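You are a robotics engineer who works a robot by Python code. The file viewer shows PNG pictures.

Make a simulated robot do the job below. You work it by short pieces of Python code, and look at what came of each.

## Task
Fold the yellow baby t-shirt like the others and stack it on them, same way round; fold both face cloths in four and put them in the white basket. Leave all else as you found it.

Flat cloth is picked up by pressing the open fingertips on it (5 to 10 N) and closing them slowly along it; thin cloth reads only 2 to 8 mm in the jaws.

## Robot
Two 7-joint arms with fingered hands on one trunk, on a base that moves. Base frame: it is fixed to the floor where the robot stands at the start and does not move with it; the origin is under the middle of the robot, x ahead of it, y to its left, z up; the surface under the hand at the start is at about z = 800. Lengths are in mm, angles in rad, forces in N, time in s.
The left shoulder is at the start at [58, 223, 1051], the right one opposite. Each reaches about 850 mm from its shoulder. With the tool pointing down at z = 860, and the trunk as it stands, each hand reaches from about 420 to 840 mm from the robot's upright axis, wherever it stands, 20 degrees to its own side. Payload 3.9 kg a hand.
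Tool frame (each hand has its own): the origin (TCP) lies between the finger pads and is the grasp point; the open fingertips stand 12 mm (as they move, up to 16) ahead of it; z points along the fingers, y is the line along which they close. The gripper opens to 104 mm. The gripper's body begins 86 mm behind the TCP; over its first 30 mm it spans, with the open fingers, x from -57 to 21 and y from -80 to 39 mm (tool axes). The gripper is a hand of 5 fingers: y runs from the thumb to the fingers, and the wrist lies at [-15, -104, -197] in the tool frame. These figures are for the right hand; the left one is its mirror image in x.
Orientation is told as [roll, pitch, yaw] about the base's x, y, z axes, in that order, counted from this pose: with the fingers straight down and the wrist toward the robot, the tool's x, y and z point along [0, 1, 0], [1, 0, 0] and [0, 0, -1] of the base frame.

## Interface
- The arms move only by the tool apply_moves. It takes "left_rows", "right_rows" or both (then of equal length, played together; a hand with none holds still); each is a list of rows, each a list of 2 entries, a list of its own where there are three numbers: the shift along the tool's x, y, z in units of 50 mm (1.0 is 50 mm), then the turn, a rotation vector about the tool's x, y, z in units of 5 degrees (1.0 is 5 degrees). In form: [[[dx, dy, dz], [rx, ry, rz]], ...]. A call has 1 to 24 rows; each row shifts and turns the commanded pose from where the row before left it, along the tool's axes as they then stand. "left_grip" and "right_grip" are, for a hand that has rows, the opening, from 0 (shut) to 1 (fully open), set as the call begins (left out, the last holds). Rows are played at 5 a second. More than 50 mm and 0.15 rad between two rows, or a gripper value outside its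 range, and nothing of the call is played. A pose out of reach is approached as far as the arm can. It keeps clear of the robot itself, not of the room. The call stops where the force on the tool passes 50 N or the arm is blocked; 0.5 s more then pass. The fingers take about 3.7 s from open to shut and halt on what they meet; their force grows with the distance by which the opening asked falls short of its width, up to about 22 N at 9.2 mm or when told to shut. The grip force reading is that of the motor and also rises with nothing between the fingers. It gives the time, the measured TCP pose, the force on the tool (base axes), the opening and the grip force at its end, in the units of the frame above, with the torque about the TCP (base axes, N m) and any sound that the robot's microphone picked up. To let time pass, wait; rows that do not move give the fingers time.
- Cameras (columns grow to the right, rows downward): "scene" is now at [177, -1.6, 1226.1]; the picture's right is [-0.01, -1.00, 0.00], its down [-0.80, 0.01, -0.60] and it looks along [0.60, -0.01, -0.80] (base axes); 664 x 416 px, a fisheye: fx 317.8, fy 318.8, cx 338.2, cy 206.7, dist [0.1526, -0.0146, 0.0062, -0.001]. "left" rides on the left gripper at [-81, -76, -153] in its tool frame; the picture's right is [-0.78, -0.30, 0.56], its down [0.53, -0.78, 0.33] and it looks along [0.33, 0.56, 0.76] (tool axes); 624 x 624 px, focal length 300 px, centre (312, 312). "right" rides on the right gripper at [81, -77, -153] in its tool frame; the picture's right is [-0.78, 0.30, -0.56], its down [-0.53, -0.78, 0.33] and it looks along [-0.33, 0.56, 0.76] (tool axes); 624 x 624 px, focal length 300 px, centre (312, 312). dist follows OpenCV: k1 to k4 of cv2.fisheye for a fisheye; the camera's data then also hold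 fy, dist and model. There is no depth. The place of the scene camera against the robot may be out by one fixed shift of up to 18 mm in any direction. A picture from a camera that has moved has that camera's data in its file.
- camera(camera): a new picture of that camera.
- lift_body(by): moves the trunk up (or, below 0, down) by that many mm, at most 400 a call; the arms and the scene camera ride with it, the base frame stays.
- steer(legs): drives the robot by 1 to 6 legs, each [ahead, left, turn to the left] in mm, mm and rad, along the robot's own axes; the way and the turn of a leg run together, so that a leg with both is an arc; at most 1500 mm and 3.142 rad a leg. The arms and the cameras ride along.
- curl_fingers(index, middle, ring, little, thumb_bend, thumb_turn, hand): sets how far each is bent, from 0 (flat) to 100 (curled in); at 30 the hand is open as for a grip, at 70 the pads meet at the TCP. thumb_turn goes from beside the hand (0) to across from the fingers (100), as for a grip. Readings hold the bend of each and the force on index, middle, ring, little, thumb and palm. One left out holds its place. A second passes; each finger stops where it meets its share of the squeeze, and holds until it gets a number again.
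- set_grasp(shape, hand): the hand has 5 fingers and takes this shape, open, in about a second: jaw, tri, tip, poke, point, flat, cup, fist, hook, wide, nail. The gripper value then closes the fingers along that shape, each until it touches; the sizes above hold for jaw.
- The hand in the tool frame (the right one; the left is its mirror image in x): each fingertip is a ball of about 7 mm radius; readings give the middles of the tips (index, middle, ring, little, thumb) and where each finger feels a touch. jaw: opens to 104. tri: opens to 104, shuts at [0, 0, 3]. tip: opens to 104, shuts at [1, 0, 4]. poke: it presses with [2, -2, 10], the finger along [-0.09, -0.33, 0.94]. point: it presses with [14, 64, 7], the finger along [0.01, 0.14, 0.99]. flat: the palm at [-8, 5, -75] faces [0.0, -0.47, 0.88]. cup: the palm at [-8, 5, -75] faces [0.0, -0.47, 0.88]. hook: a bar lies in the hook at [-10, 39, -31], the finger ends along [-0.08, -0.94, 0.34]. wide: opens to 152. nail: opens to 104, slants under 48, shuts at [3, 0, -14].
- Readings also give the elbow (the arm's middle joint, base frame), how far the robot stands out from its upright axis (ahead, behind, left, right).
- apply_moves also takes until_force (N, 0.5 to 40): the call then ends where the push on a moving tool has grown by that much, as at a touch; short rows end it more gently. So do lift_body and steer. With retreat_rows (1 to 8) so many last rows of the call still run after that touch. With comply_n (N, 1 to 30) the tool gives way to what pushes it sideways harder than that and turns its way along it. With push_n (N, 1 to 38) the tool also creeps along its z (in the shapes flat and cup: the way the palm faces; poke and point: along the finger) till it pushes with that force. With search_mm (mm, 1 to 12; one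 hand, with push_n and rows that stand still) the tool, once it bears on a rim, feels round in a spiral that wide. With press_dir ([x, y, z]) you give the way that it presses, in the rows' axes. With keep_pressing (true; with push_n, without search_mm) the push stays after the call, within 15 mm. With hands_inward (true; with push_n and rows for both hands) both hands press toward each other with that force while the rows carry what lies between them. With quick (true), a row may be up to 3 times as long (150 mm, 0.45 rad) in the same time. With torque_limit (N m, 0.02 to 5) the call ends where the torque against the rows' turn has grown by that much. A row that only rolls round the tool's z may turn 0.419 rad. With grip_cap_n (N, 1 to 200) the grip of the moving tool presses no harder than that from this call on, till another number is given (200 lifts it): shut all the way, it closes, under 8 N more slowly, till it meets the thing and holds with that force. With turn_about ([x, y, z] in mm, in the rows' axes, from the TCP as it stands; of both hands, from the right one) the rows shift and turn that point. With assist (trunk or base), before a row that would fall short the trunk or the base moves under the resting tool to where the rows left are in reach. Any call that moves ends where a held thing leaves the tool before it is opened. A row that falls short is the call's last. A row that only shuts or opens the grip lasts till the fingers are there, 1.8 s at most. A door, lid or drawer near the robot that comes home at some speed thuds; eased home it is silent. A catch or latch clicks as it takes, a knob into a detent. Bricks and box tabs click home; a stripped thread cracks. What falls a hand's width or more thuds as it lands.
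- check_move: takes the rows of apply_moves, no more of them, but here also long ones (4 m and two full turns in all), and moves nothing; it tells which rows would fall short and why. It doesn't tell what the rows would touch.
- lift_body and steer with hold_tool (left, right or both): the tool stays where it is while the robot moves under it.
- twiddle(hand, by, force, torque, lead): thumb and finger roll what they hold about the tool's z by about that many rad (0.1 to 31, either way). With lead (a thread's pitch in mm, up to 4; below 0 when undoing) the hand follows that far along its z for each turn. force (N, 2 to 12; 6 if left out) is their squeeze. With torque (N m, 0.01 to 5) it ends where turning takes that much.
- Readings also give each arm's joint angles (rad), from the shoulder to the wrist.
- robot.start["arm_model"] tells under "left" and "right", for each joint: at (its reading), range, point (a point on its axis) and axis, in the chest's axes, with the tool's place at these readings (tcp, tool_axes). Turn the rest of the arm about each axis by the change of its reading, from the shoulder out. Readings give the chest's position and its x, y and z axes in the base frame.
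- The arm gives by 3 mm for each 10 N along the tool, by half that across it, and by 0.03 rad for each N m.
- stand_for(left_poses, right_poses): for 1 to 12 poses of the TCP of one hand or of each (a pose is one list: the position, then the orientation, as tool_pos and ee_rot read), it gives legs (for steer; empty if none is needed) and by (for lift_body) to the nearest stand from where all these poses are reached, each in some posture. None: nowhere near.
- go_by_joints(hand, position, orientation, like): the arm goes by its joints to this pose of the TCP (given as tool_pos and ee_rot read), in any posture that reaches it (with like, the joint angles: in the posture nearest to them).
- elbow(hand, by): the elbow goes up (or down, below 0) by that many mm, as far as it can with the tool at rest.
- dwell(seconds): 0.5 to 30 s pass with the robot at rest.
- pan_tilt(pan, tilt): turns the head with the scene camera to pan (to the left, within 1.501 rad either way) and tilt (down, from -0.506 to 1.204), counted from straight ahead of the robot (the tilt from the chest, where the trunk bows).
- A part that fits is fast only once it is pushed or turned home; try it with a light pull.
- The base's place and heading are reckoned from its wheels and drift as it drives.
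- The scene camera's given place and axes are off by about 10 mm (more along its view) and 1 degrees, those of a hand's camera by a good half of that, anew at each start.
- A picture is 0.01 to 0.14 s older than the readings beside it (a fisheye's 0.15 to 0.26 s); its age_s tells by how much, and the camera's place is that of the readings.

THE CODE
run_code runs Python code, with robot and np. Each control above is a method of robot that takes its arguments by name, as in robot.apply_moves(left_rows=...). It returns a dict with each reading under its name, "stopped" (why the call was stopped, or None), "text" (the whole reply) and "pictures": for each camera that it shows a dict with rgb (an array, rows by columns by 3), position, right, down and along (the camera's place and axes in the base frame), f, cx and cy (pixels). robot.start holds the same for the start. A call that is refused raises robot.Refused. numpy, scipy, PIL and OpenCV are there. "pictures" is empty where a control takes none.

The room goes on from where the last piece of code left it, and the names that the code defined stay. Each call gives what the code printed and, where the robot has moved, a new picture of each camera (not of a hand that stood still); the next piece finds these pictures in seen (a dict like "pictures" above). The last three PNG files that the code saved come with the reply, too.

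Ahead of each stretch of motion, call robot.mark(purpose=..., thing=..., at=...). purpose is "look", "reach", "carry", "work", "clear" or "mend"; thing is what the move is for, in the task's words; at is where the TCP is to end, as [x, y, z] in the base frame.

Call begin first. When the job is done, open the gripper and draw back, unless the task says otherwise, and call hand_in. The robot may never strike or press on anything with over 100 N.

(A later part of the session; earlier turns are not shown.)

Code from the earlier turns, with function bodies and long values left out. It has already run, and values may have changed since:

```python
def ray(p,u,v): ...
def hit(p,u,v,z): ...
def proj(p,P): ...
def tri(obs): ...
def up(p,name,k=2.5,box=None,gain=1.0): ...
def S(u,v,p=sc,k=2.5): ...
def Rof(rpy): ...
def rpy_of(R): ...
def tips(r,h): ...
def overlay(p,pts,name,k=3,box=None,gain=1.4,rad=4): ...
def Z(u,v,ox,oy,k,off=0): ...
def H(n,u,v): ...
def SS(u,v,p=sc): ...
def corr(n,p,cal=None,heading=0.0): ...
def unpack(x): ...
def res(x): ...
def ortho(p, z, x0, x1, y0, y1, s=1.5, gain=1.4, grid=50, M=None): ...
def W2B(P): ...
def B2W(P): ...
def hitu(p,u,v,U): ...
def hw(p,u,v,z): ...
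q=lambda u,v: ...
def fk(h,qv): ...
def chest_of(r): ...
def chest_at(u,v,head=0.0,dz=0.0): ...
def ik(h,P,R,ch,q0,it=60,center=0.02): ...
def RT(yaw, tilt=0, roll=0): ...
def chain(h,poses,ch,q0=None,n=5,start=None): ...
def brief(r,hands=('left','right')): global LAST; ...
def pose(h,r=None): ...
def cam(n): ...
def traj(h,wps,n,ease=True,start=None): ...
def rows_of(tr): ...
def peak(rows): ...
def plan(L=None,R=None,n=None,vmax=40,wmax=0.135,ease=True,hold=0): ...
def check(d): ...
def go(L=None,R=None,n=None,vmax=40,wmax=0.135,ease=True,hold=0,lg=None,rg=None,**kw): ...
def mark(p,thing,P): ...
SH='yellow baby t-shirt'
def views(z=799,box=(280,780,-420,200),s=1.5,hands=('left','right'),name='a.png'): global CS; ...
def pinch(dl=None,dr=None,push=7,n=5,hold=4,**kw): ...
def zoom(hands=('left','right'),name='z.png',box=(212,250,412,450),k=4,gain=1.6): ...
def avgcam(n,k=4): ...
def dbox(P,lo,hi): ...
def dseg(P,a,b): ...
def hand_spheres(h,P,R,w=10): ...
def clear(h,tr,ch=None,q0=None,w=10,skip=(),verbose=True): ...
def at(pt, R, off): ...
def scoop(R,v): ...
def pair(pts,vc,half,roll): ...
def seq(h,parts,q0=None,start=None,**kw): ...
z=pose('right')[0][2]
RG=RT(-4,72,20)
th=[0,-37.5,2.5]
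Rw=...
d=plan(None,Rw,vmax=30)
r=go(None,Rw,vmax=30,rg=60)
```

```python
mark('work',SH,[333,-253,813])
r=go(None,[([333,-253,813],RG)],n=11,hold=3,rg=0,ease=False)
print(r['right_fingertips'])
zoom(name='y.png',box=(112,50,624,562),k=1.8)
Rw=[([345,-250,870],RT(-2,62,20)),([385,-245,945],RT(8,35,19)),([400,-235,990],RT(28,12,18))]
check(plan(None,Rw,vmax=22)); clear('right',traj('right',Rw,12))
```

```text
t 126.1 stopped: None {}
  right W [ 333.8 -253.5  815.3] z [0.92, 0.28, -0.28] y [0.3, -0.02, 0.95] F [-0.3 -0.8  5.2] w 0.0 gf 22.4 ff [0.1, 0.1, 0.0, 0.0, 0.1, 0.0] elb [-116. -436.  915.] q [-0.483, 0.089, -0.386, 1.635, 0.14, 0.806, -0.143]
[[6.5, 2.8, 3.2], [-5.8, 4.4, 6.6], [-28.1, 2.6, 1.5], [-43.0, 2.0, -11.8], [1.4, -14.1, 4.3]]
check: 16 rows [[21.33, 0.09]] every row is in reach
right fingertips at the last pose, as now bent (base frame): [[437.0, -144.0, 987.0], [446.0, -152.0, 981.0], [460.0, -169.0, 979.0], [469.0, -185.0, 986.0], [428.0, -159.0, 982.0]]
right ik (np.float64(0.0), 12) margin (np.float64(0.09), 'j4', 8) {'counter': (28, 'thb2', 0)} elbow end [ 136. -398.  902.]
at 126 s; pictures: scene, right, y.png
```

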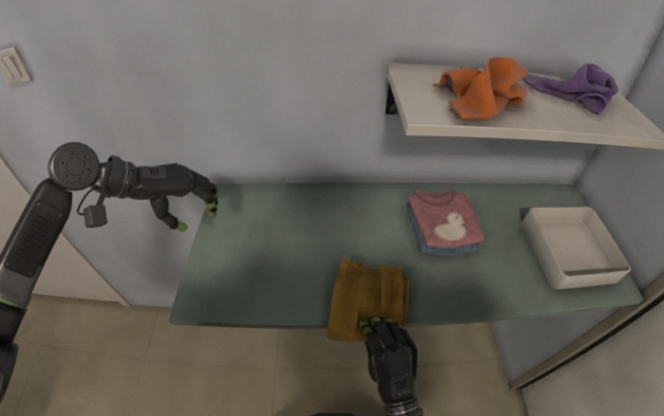

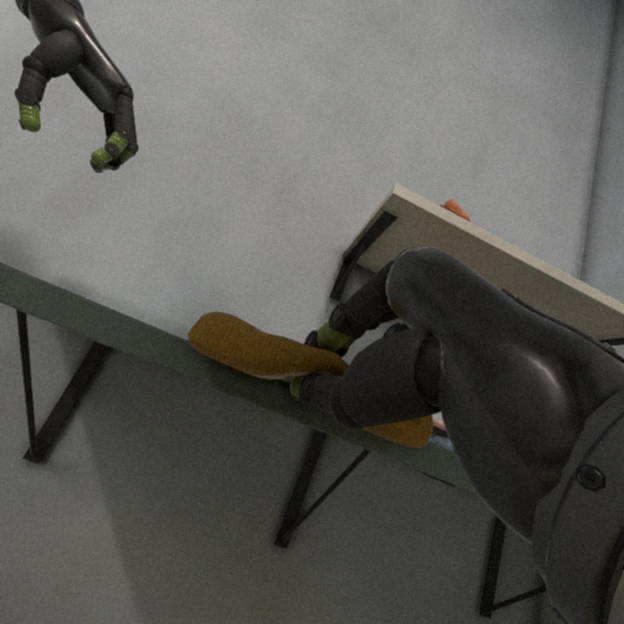

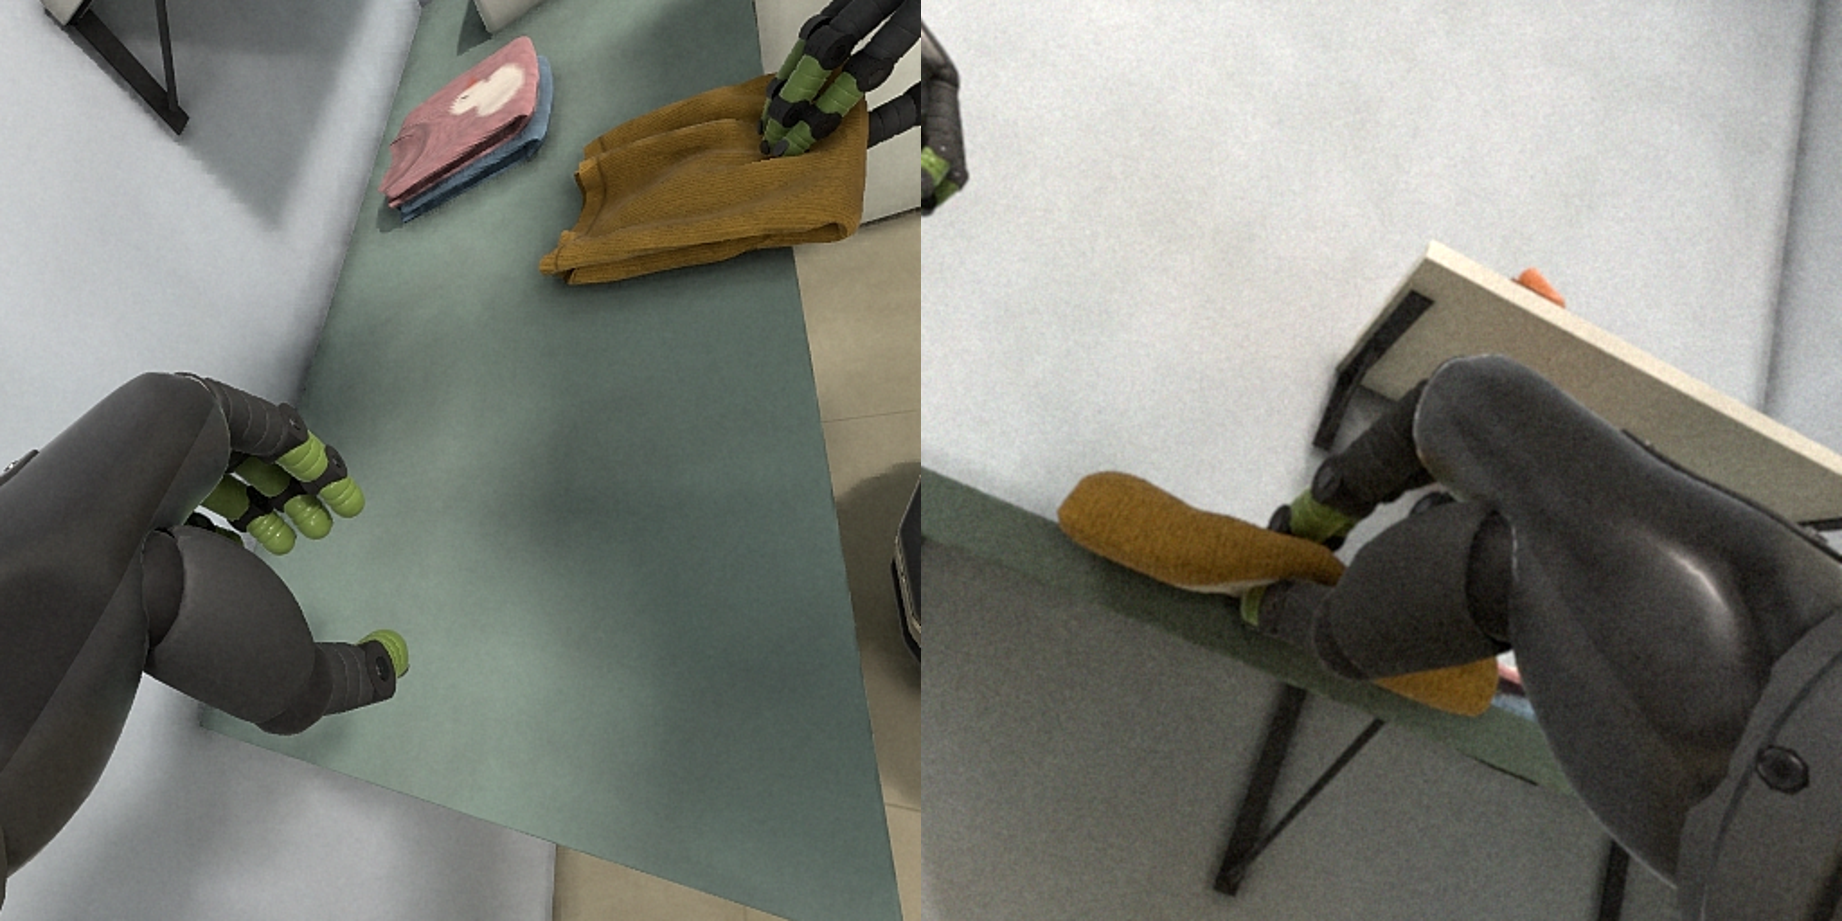

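```python
mark('carry',SH,Rw[-1][0])
r=go(None,Rw,vmax=22)
CS={n:cam(n) for n in ('scene','left','right')}
overlay(CS['scene'],[],'a.png',k=4,box=(250,150,520,370),gain=1.6)
overlay(CS['left'],[],'b.png',k=3,box=(300,0,624,300),gain=1.6)
```

```text
t 130.2 stopped: None {}
  right W [ 401.8 -235.1  987.2] z [0.02, 0.37, -0.93] y [0.86, 0.46, 0.2] F [-0.2 -0.3 -0.5] w 0.0 gf 22.5 ff [0.1, 0.0, 0.1, 0.0, 0.1, 0.0] elb [ 156. -492.  919.] q [0.377, 0.258, -0.335, 2.286, 0.661, -1.574, 0.34]
at 130 s; pictures: scene, right, a.png, b.png
```

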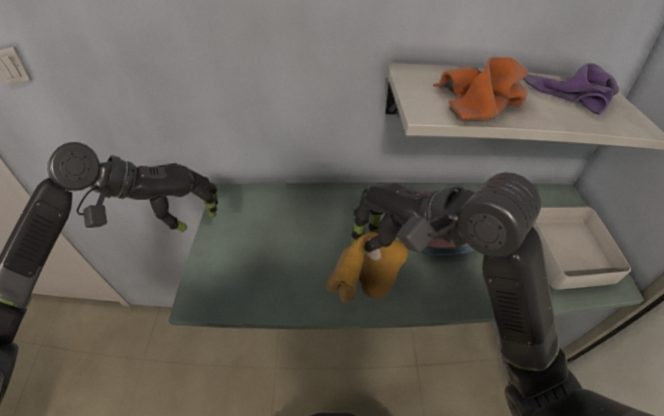

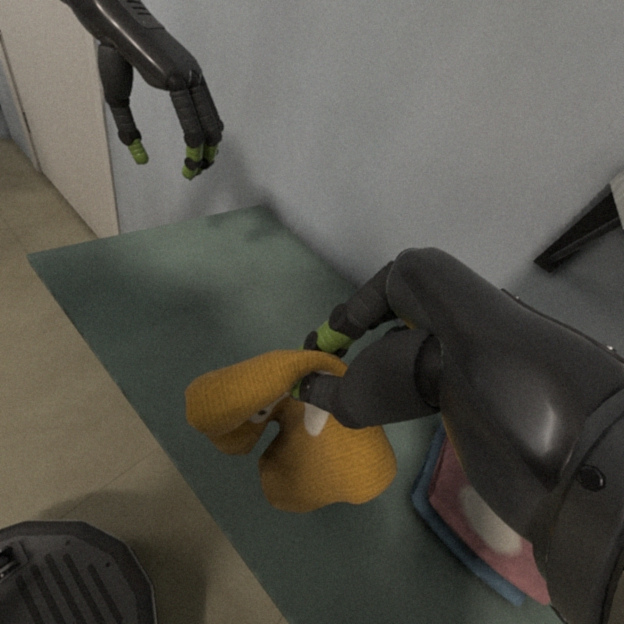

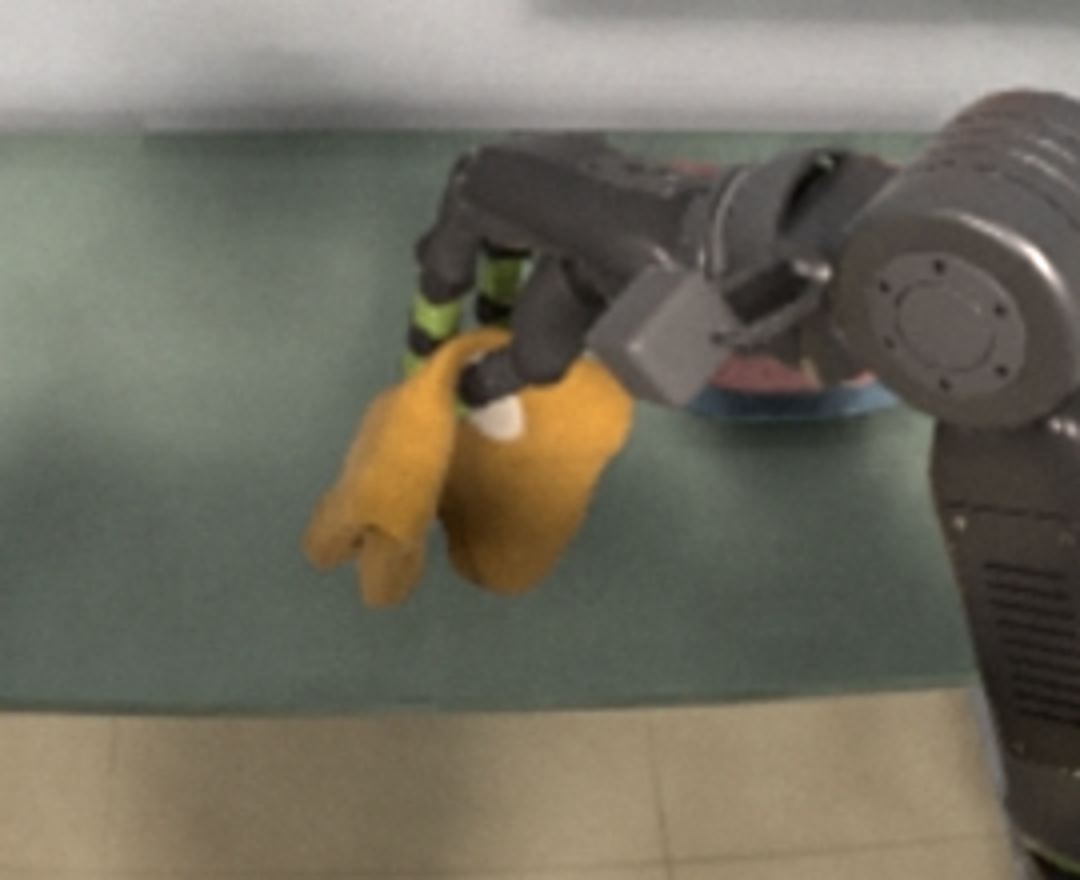

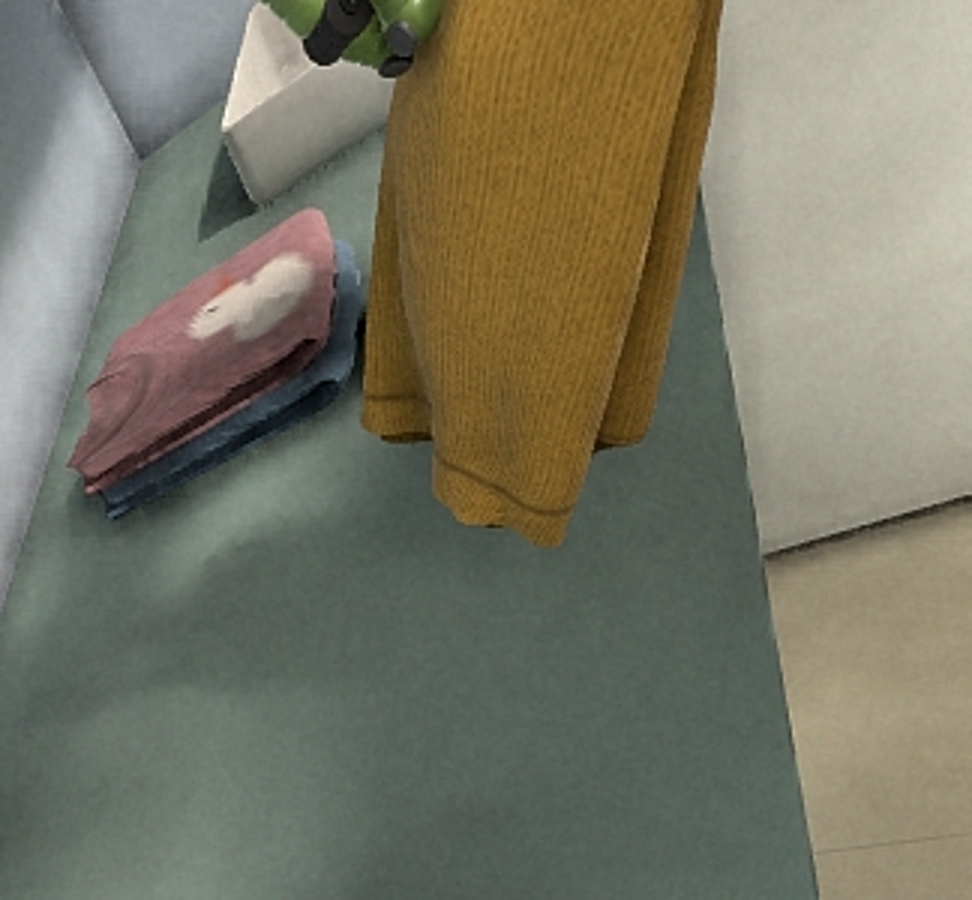

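```python
Rw1=[([368,-200,995],RT(85,0,19)),([360,-215,995],RT(130,-22,20))]
Rw2=[([385,-290,992],RT(165,-58,20)),([430,-380,988],RT(182,-88,20))]
seq('right',[(Rw1,14),(Rw2,12)])
Rw=Rw1+Rw2
d=plan(None,Rw,n=24); check(d)
```

```text
right ik (np.float64(0.0), 14) margin (np.float64(0.15), 'j6', 12) {'shelf': (21, 'wrist', 8)} elbow end [ 342. -465. 1143.]
    q [1.36, 0.22, -1.31, 1.57, 1.75, -1.83, -0.7]
right ik (np.float64(0.0), 12) margin (np.float64(0.14), 'j4', 12) {} elbow end [ 316. -558. 1251.]
    q [1.77, 0.51, -2.23, 2.37, 0.58, -1.68, -0.79]
check: 24 rows [[23.23, 0.16]] every row is in reach
right fingertips at the last pose, as now bent (base frame): [[498.0, -296.0, 986.0], [500.0, -284.0, 985.0], [497.0, -262.0, 991.0], [488.0, -246.0, 986.0], [499.0, -290.0, 1002.0]]
at 131 s; pictures: scene
```

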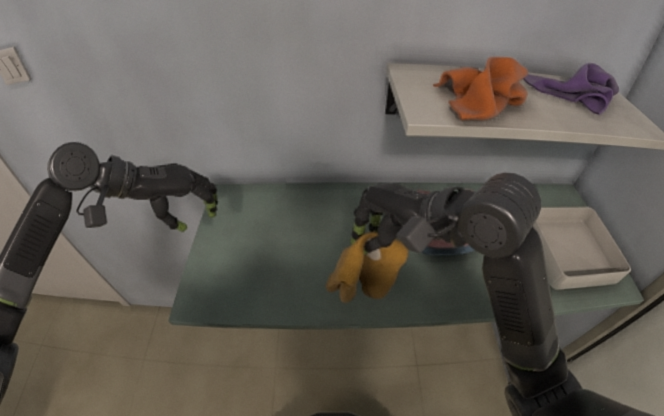

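```python
mark('carry',SH,Rw[-1][0])
r=go(None,Rw,n=24,ease=False)
CS={n:cam(n) for n in ('scene','left','right')}
overlay(CS['scene'],[],'a.png',k=4,box=(300,120,570,340),gain=1.6)
overlay(CS['left'],[],'b.png',k=3,box=(250,0,574,300),gain=1.6)
```

```text
t 136.2 stopped: None {}
  right W [ 428.8 -380.4  988. ] z [0.95, -0.31, -0.03] y [-0.03, 0.01, -1.0] F [-0.3  0.1 -0.1] w 0.0 gf 22.7 ff [0.0, 0.0, 0.1, 0.1, 0.1, 0.0] elb [ 315. -567. 1241.] q [1.737, 0.531, -2.192, 2.386, 0.562, -1.707, -0.815]
at 136 s; pictures: scene, right, a.png, b.png
```

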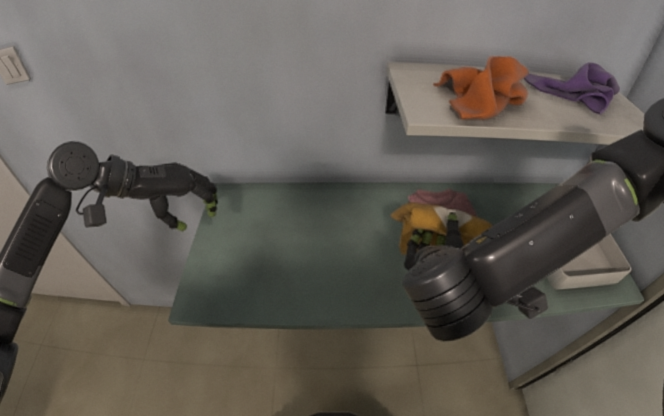

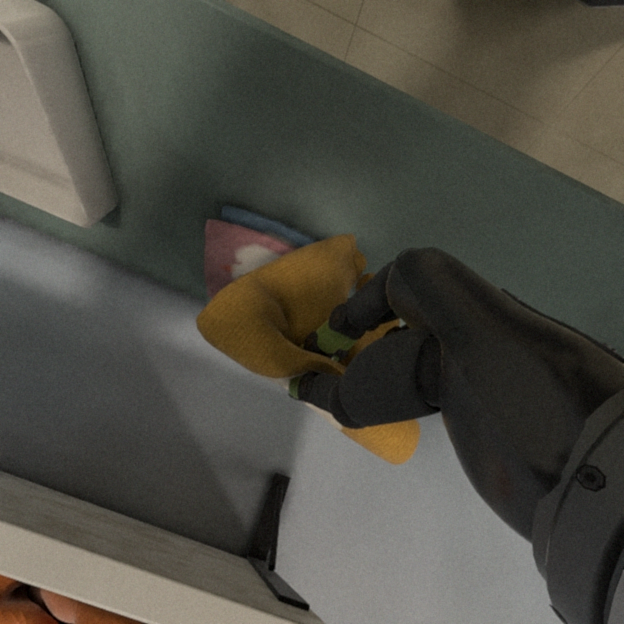

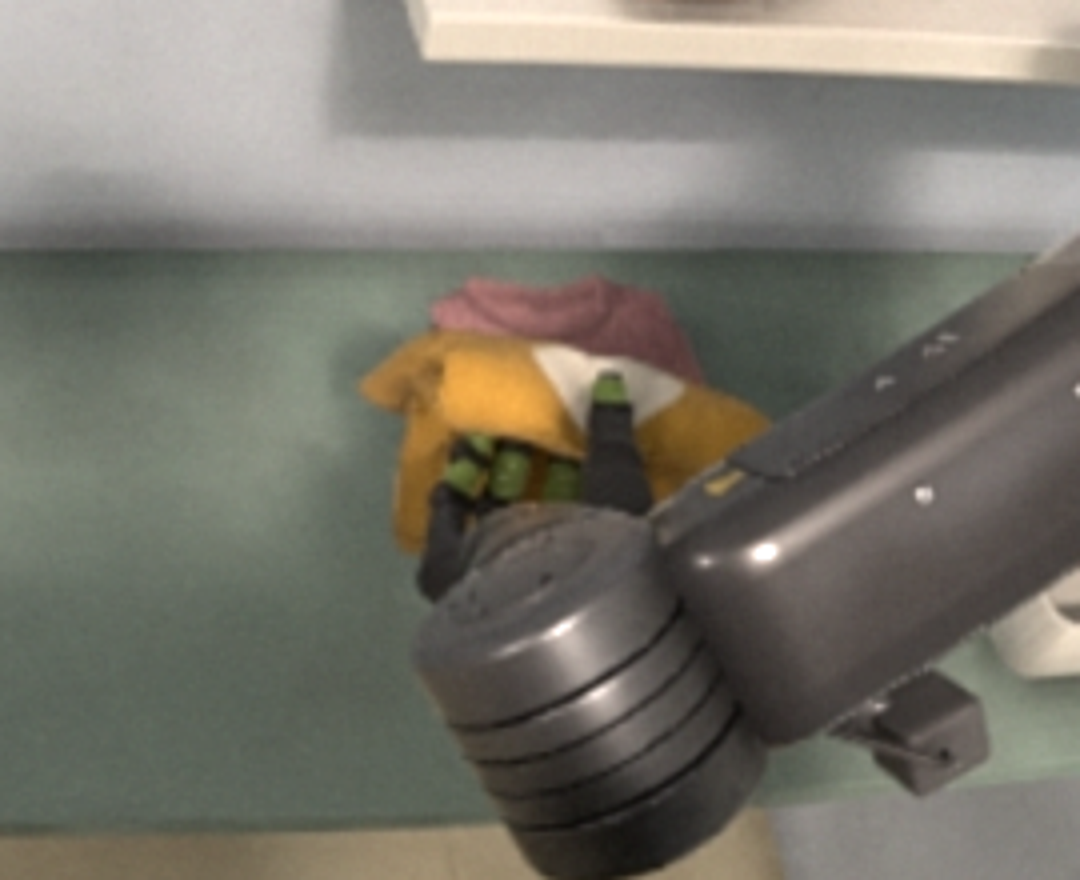

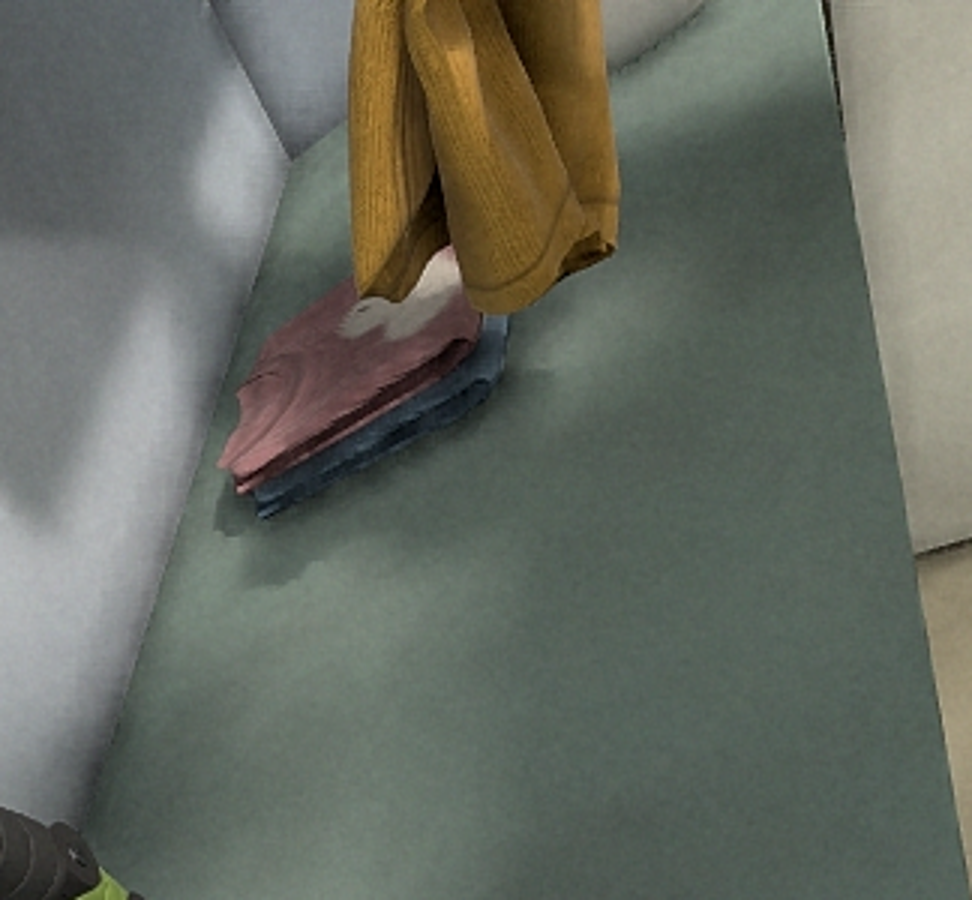

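```python
def hitv(p,u,v,V):
    o=B2W(p['position']); w=B2W(ray(p,u,v)); return o+w*(V-o[1])/w[1]
l_,r_,s_=CS['left'],CS['right'],CS['scene']
for n,(u,v) in dict(collarL=(378,100),hemL=(415,104),hemFar=(454,83)).items(): print(n,hitv(l_,u,v,-315),hitv(l_,u,v,-360),hitv(l_,u,v,-430))
X,e=tri([(s_,390.5,217),(r_,400,462)]); print('left corner',B2W(X),e)
X,e=tri([(s_,493,227),(r_,197,322)]); print('right corner',B2W(X),e)
X,e=tri([(l_,454,83),(r_,353,238)]); print('hem right',B2W(X),e)
print(hw(s_,390.5,217,975),hw(s_,493,227,975),hw(s_,402,257,850))
overlay(r_,[],'a.png',k=3.5,box=(170,190,450,480),gain=1.8)
```

```text
collarL [ 505.2 -315.   907.5] [ 521.1 -360.   888.2] [ 545.9 -430.   858.2]
hemL [ 467.3 -315.   879.5] [ 479.2 -360.   857.2] [ 497.6 -430.   822.5]
hemFar [ 420.8 -315.   879.1] [ 427.8 -360.   856.8] [ 438.5 -430.   822.1]
left corner [ 448.7 -292.5 1005.6] [14.762525866142644, 14.762525866142447]
right corner [ 418.3 -452.1  996. ] [0.05431085085726912, 0.05431085085702758]
hem right [ 434.1 -380.2  849.8] [4.364983051404919, 4.364983051405039]
[ 460.1 -288.6  975. ] [ 435.3 -466.4  975. ] [ 462.4 -329.1  850. ]
at 136 s; pictures: a.png
```

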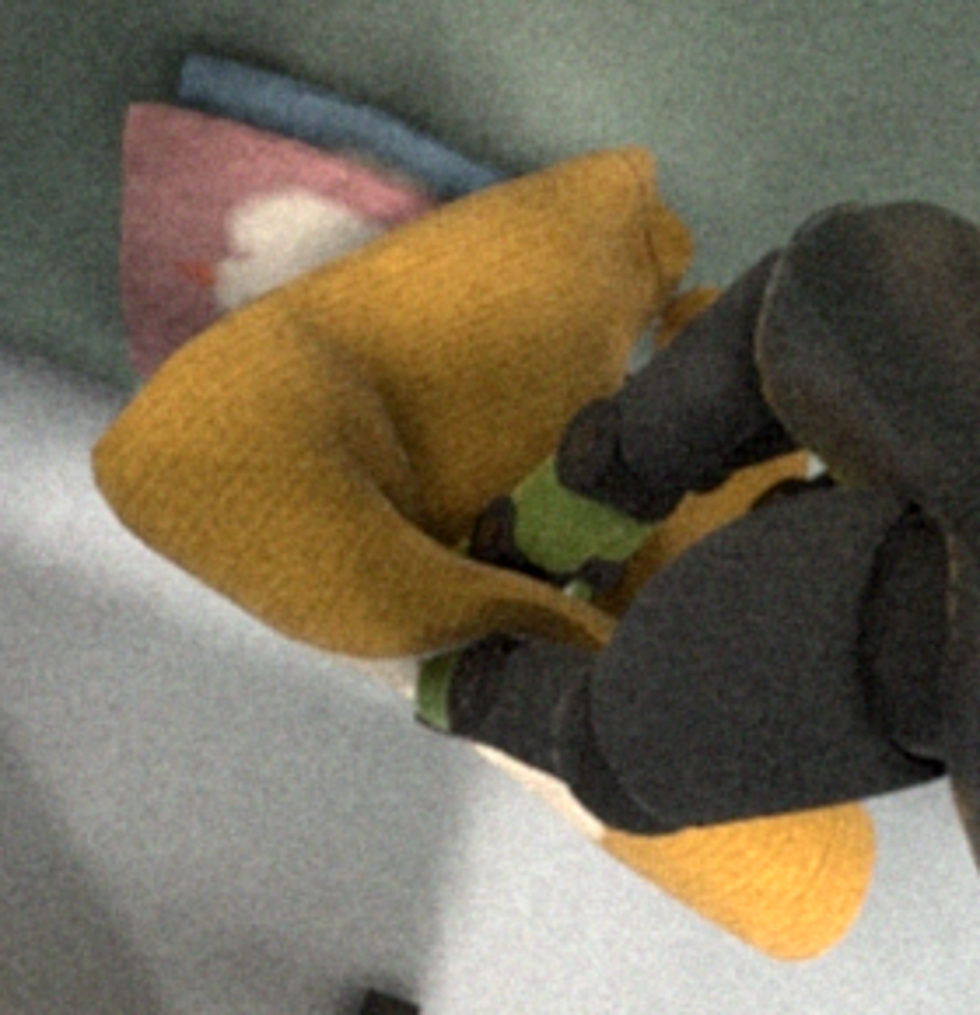

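```python
Rw1=[([480,-300,985],RT(184,-85,20)),([590,-235,972],RT(186,-80,20))]
Rw2=[([580,-235,945],RT(186,-76,20)),([535,-238,900],RT(185,-70,20)),([470,-248,855],RT(184,-68,20)),([405,-260,830],RT(183,-68,20)),([334,-270,815],RT(182,-70,20))]
seq('right',[(Rw1,8),(Rw2,14)])
check(plan(None,Rw1+Rw2,n=24))
```

```text
right ik (np.float64(0.0), 8) margin (np.float64(0.13), 'j4', 0) {'shelf': (49, 'cam', 8)} elbow end [ 352. -440. 1226.]
    q [1.66, 0.14, -1.99, 1.56, 0.88, -1.35, -1.29]
right ik (np.float64(0.0), 14) margin (np.float64(0.32), 'j6', 14) {'shelf': (49, 'cam', 0), 'counter': (-2, 'pip', 11)} elbow end [ 338. -426. 1109.]
    q [1.31, 0.09, -2.21, 2.04, 0.7, -1.69, -0.67]
check: 24 rows [[34.57, 0.05]] every row is in reach
right fingertips at the last pose, as now bent (base frame): [[383.0, -207.0, 812.0], [385.0, -194.0, 810.0], [383.0, -173.0, 815.0], [373.0, -157.0, 812.0], [389.0, -201.0, 827.0]]
at 138 s; pictures: scene
```

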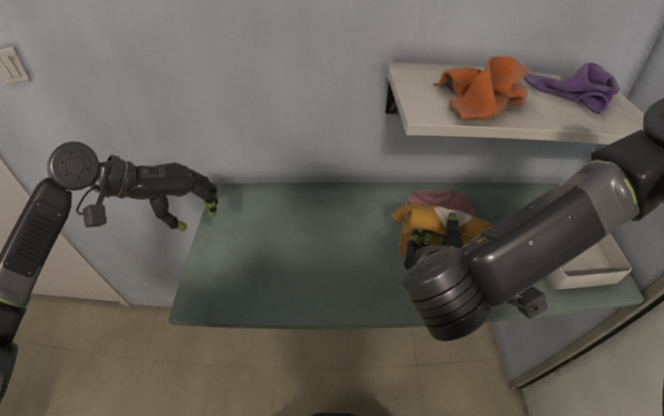

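```python
Rw2=[([580,-235,945],RT(186,-76,20)),([535,-238,900],RT(185,-70,20)),([470,-248,858],RT(184,-66,20)),([405,-260,836],RT(183,-66,20)),([334,-270,818],RT(182,-70,20))]
mark('carry',SH,Rw2[-1][0])
r=go(None,Rw1,vmax=34)
r=go(None,Rw2,vmax=20)
views(z=812,box=(280,600,-440,-100),s=2.4)
```

```text
t 140.6 stopped: None {}
  right W [ 589.9 -234.7  971.6] z [0.96, -0.24, -0.16] y [-0.17, -0.02, -0.98] F [ 0.1 -0.  -0.2] w 0.0 gf 21.7 ff [0.0, 0.1, 0.0, 0.0, 0.0, 0.0] elb [ 353. -444. 1222.] q [1.651, 0.145, -1.974, 1.569, 0.862, -1.374, -1.292]
t 145.0 stopped: None {}
  right W [ 333.6 -271.4  818.2] z [0.9, -0.31, -0.32] y [-0.34, -0.01, -0.94] F [-0.  -0.1  0.4] w 0.0 gf 22.0 ff [0.1, 0.0, 0.0, 0.0, 0.0, 0.1] elb [ 332. -441. 1095.] q [1.265, 0.129, -2.161, 2.058, 0.649, -1.742, -0.719]
at 145 s; pictures: scene, right, a.png
```

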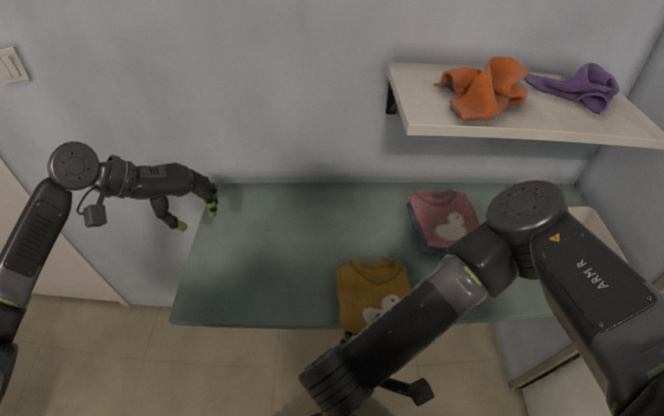

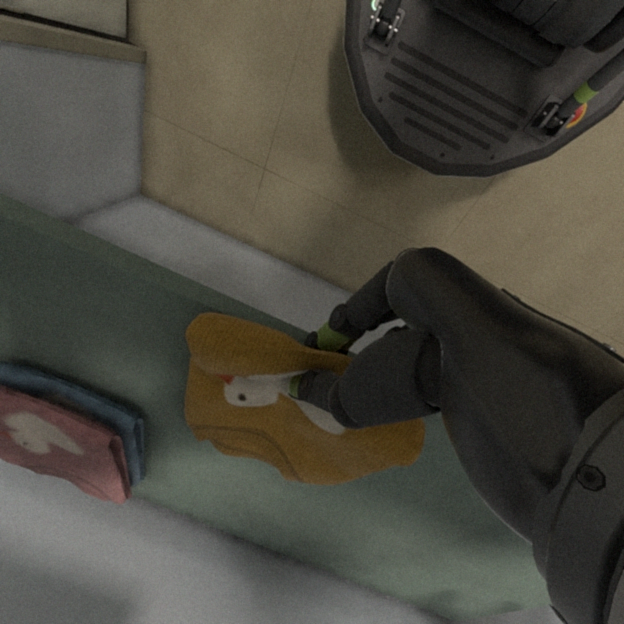

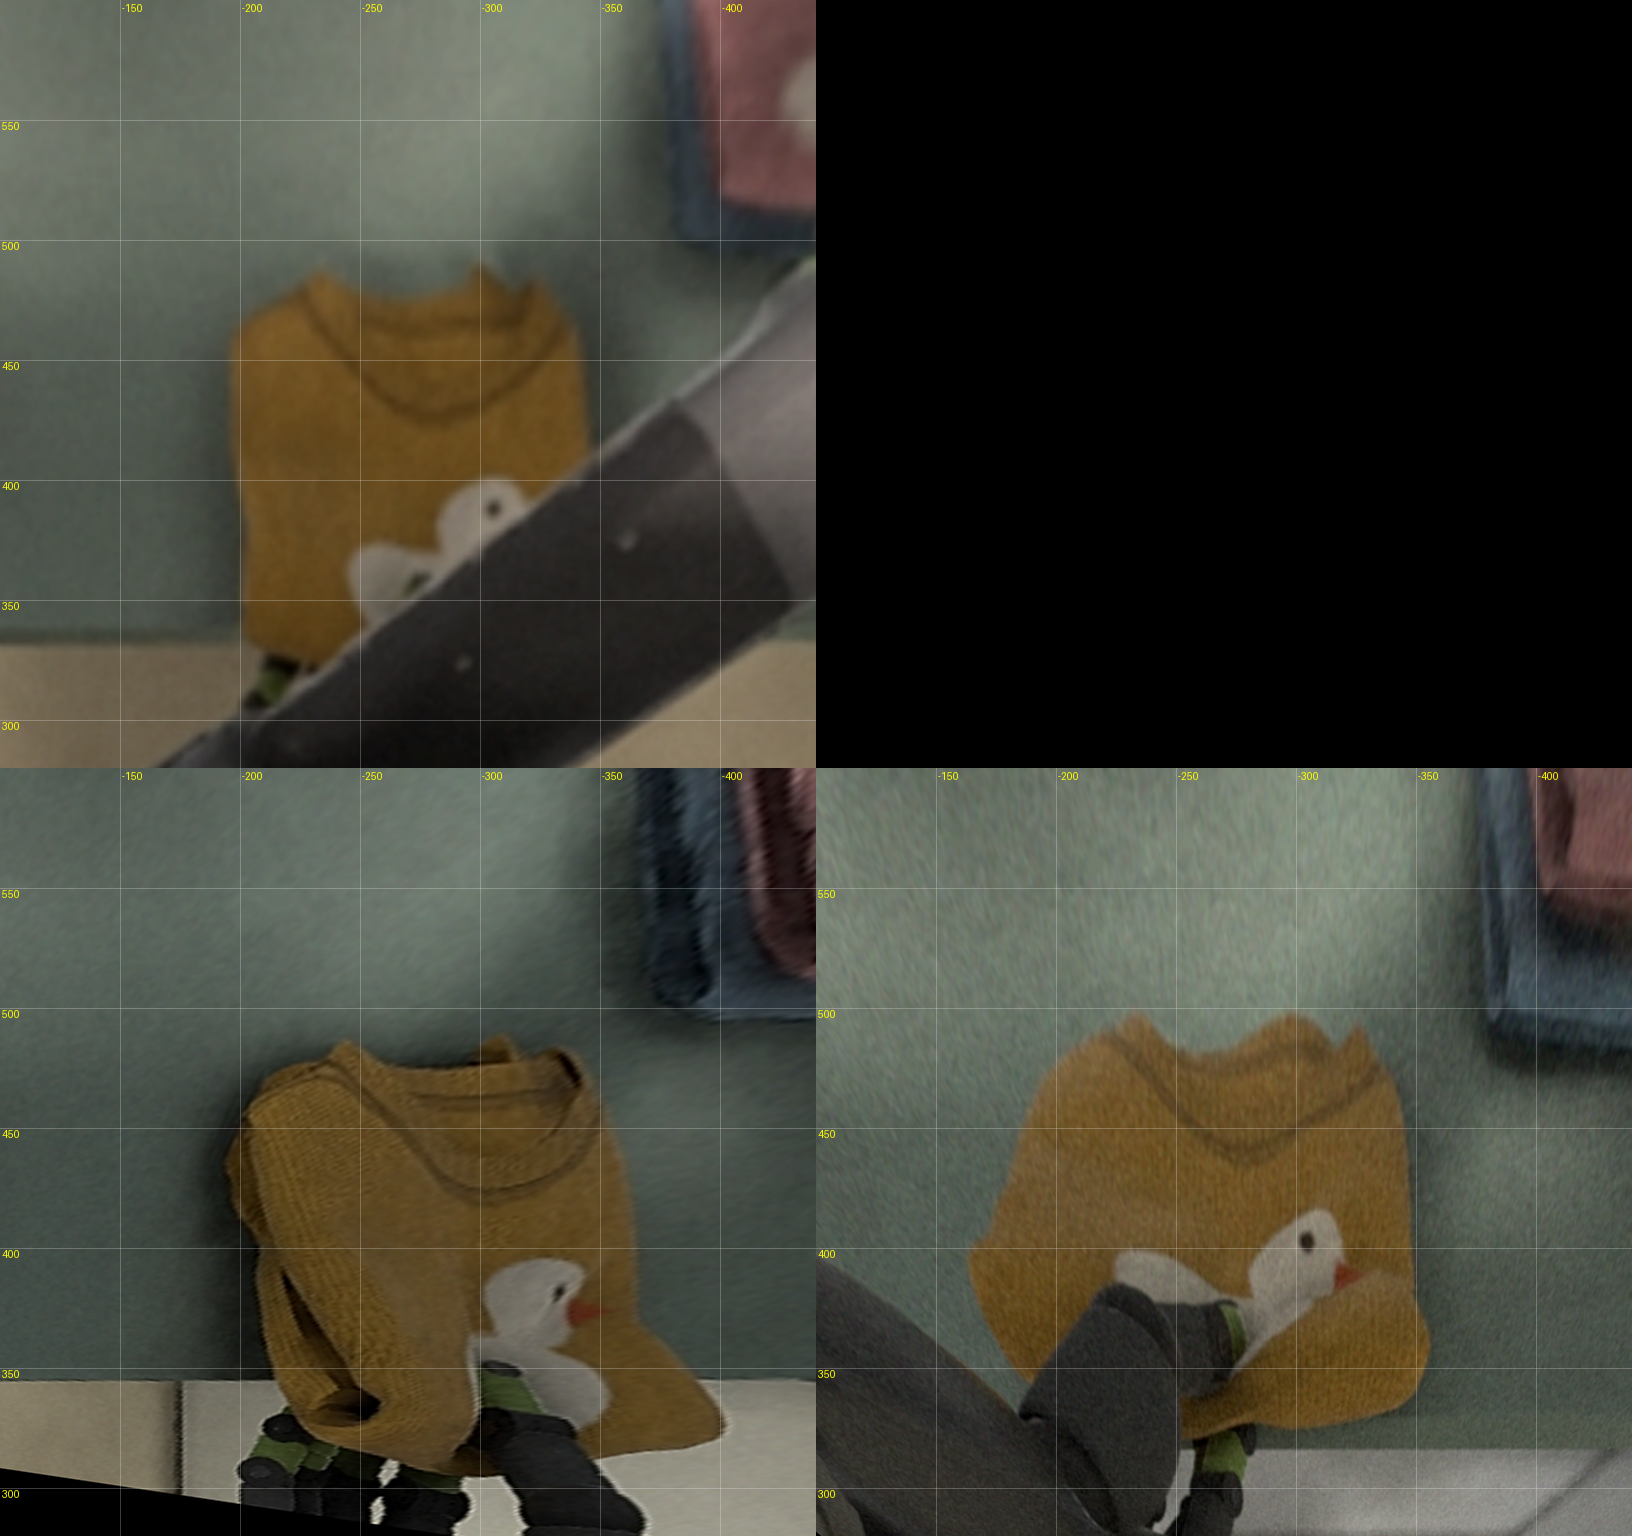

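```python
mark('clear',SH,[325,-271,810])
r=go(None,[([326,-271,813],RT(182,-72,20),1),([322,-271,808],RT(182,-74,20),4)],n=10,rg=56,ease=False)
mark('clear',SH,[270,-383,808])
r=brief(robot.steer(legs=[[-52,-112,0.0]]))
print(B2W([*r['robot x, y, heading'][:2],0]),r['robot x, y, heading'])
views(z=812,box=(260,760,-600,-100),s=1.8)
```

```text
t 147.4 stopped: None {}
  right W [ 322.4 -270.9  808. ] z [0.91, -0.32, -0.26] y [-0.28, -0.01, -0.96] F [-0.1  0.1  0.3] w 55.7 gf 0.1 ff [0.1, 0.1, 0.0, 0.0, 0.0, 0.1] elb [ 326. -429. 1078.] q [1.215, 0.091, -2.213, 2.04, 0.572, -1.796, -0.644]
t 149.4 stopped: None {}
  left W [426.3 -50.1 949.9] z [0.09, -0.15, -0.98] y [0.5, -0.85, 0.18] F [ 0.9 -0.2  0.1] w 44.5 gf 0.0 ff [0.0, 0.1, 0.0, 0.0, 0.0, 0.0] elb [  97.  164. 1027.] q [0.524, 0.859, -0.312, 1.768, 1.477, -1.276, -0.637]
  right W [ 270.3 -381.2  808.2] z [0.91, -0.31, -0.26] y [-0.28, -0.01, -0.96] F [-0.1  0.2  0.4] w 55.7 gf 0.1 ff [0.0, 0.0, 0.0, 0.0, 0.0, 0.0] elb [ 275. -539. 1078.] q [1.215, 0.089, -2.211, 2.039, 0.574, -1.798, -0.644]
[ -39.5 -299.     0. ] [19.8, -300.9, 0.195]
at 149 s; pictures: scene, right, left, a.png
```

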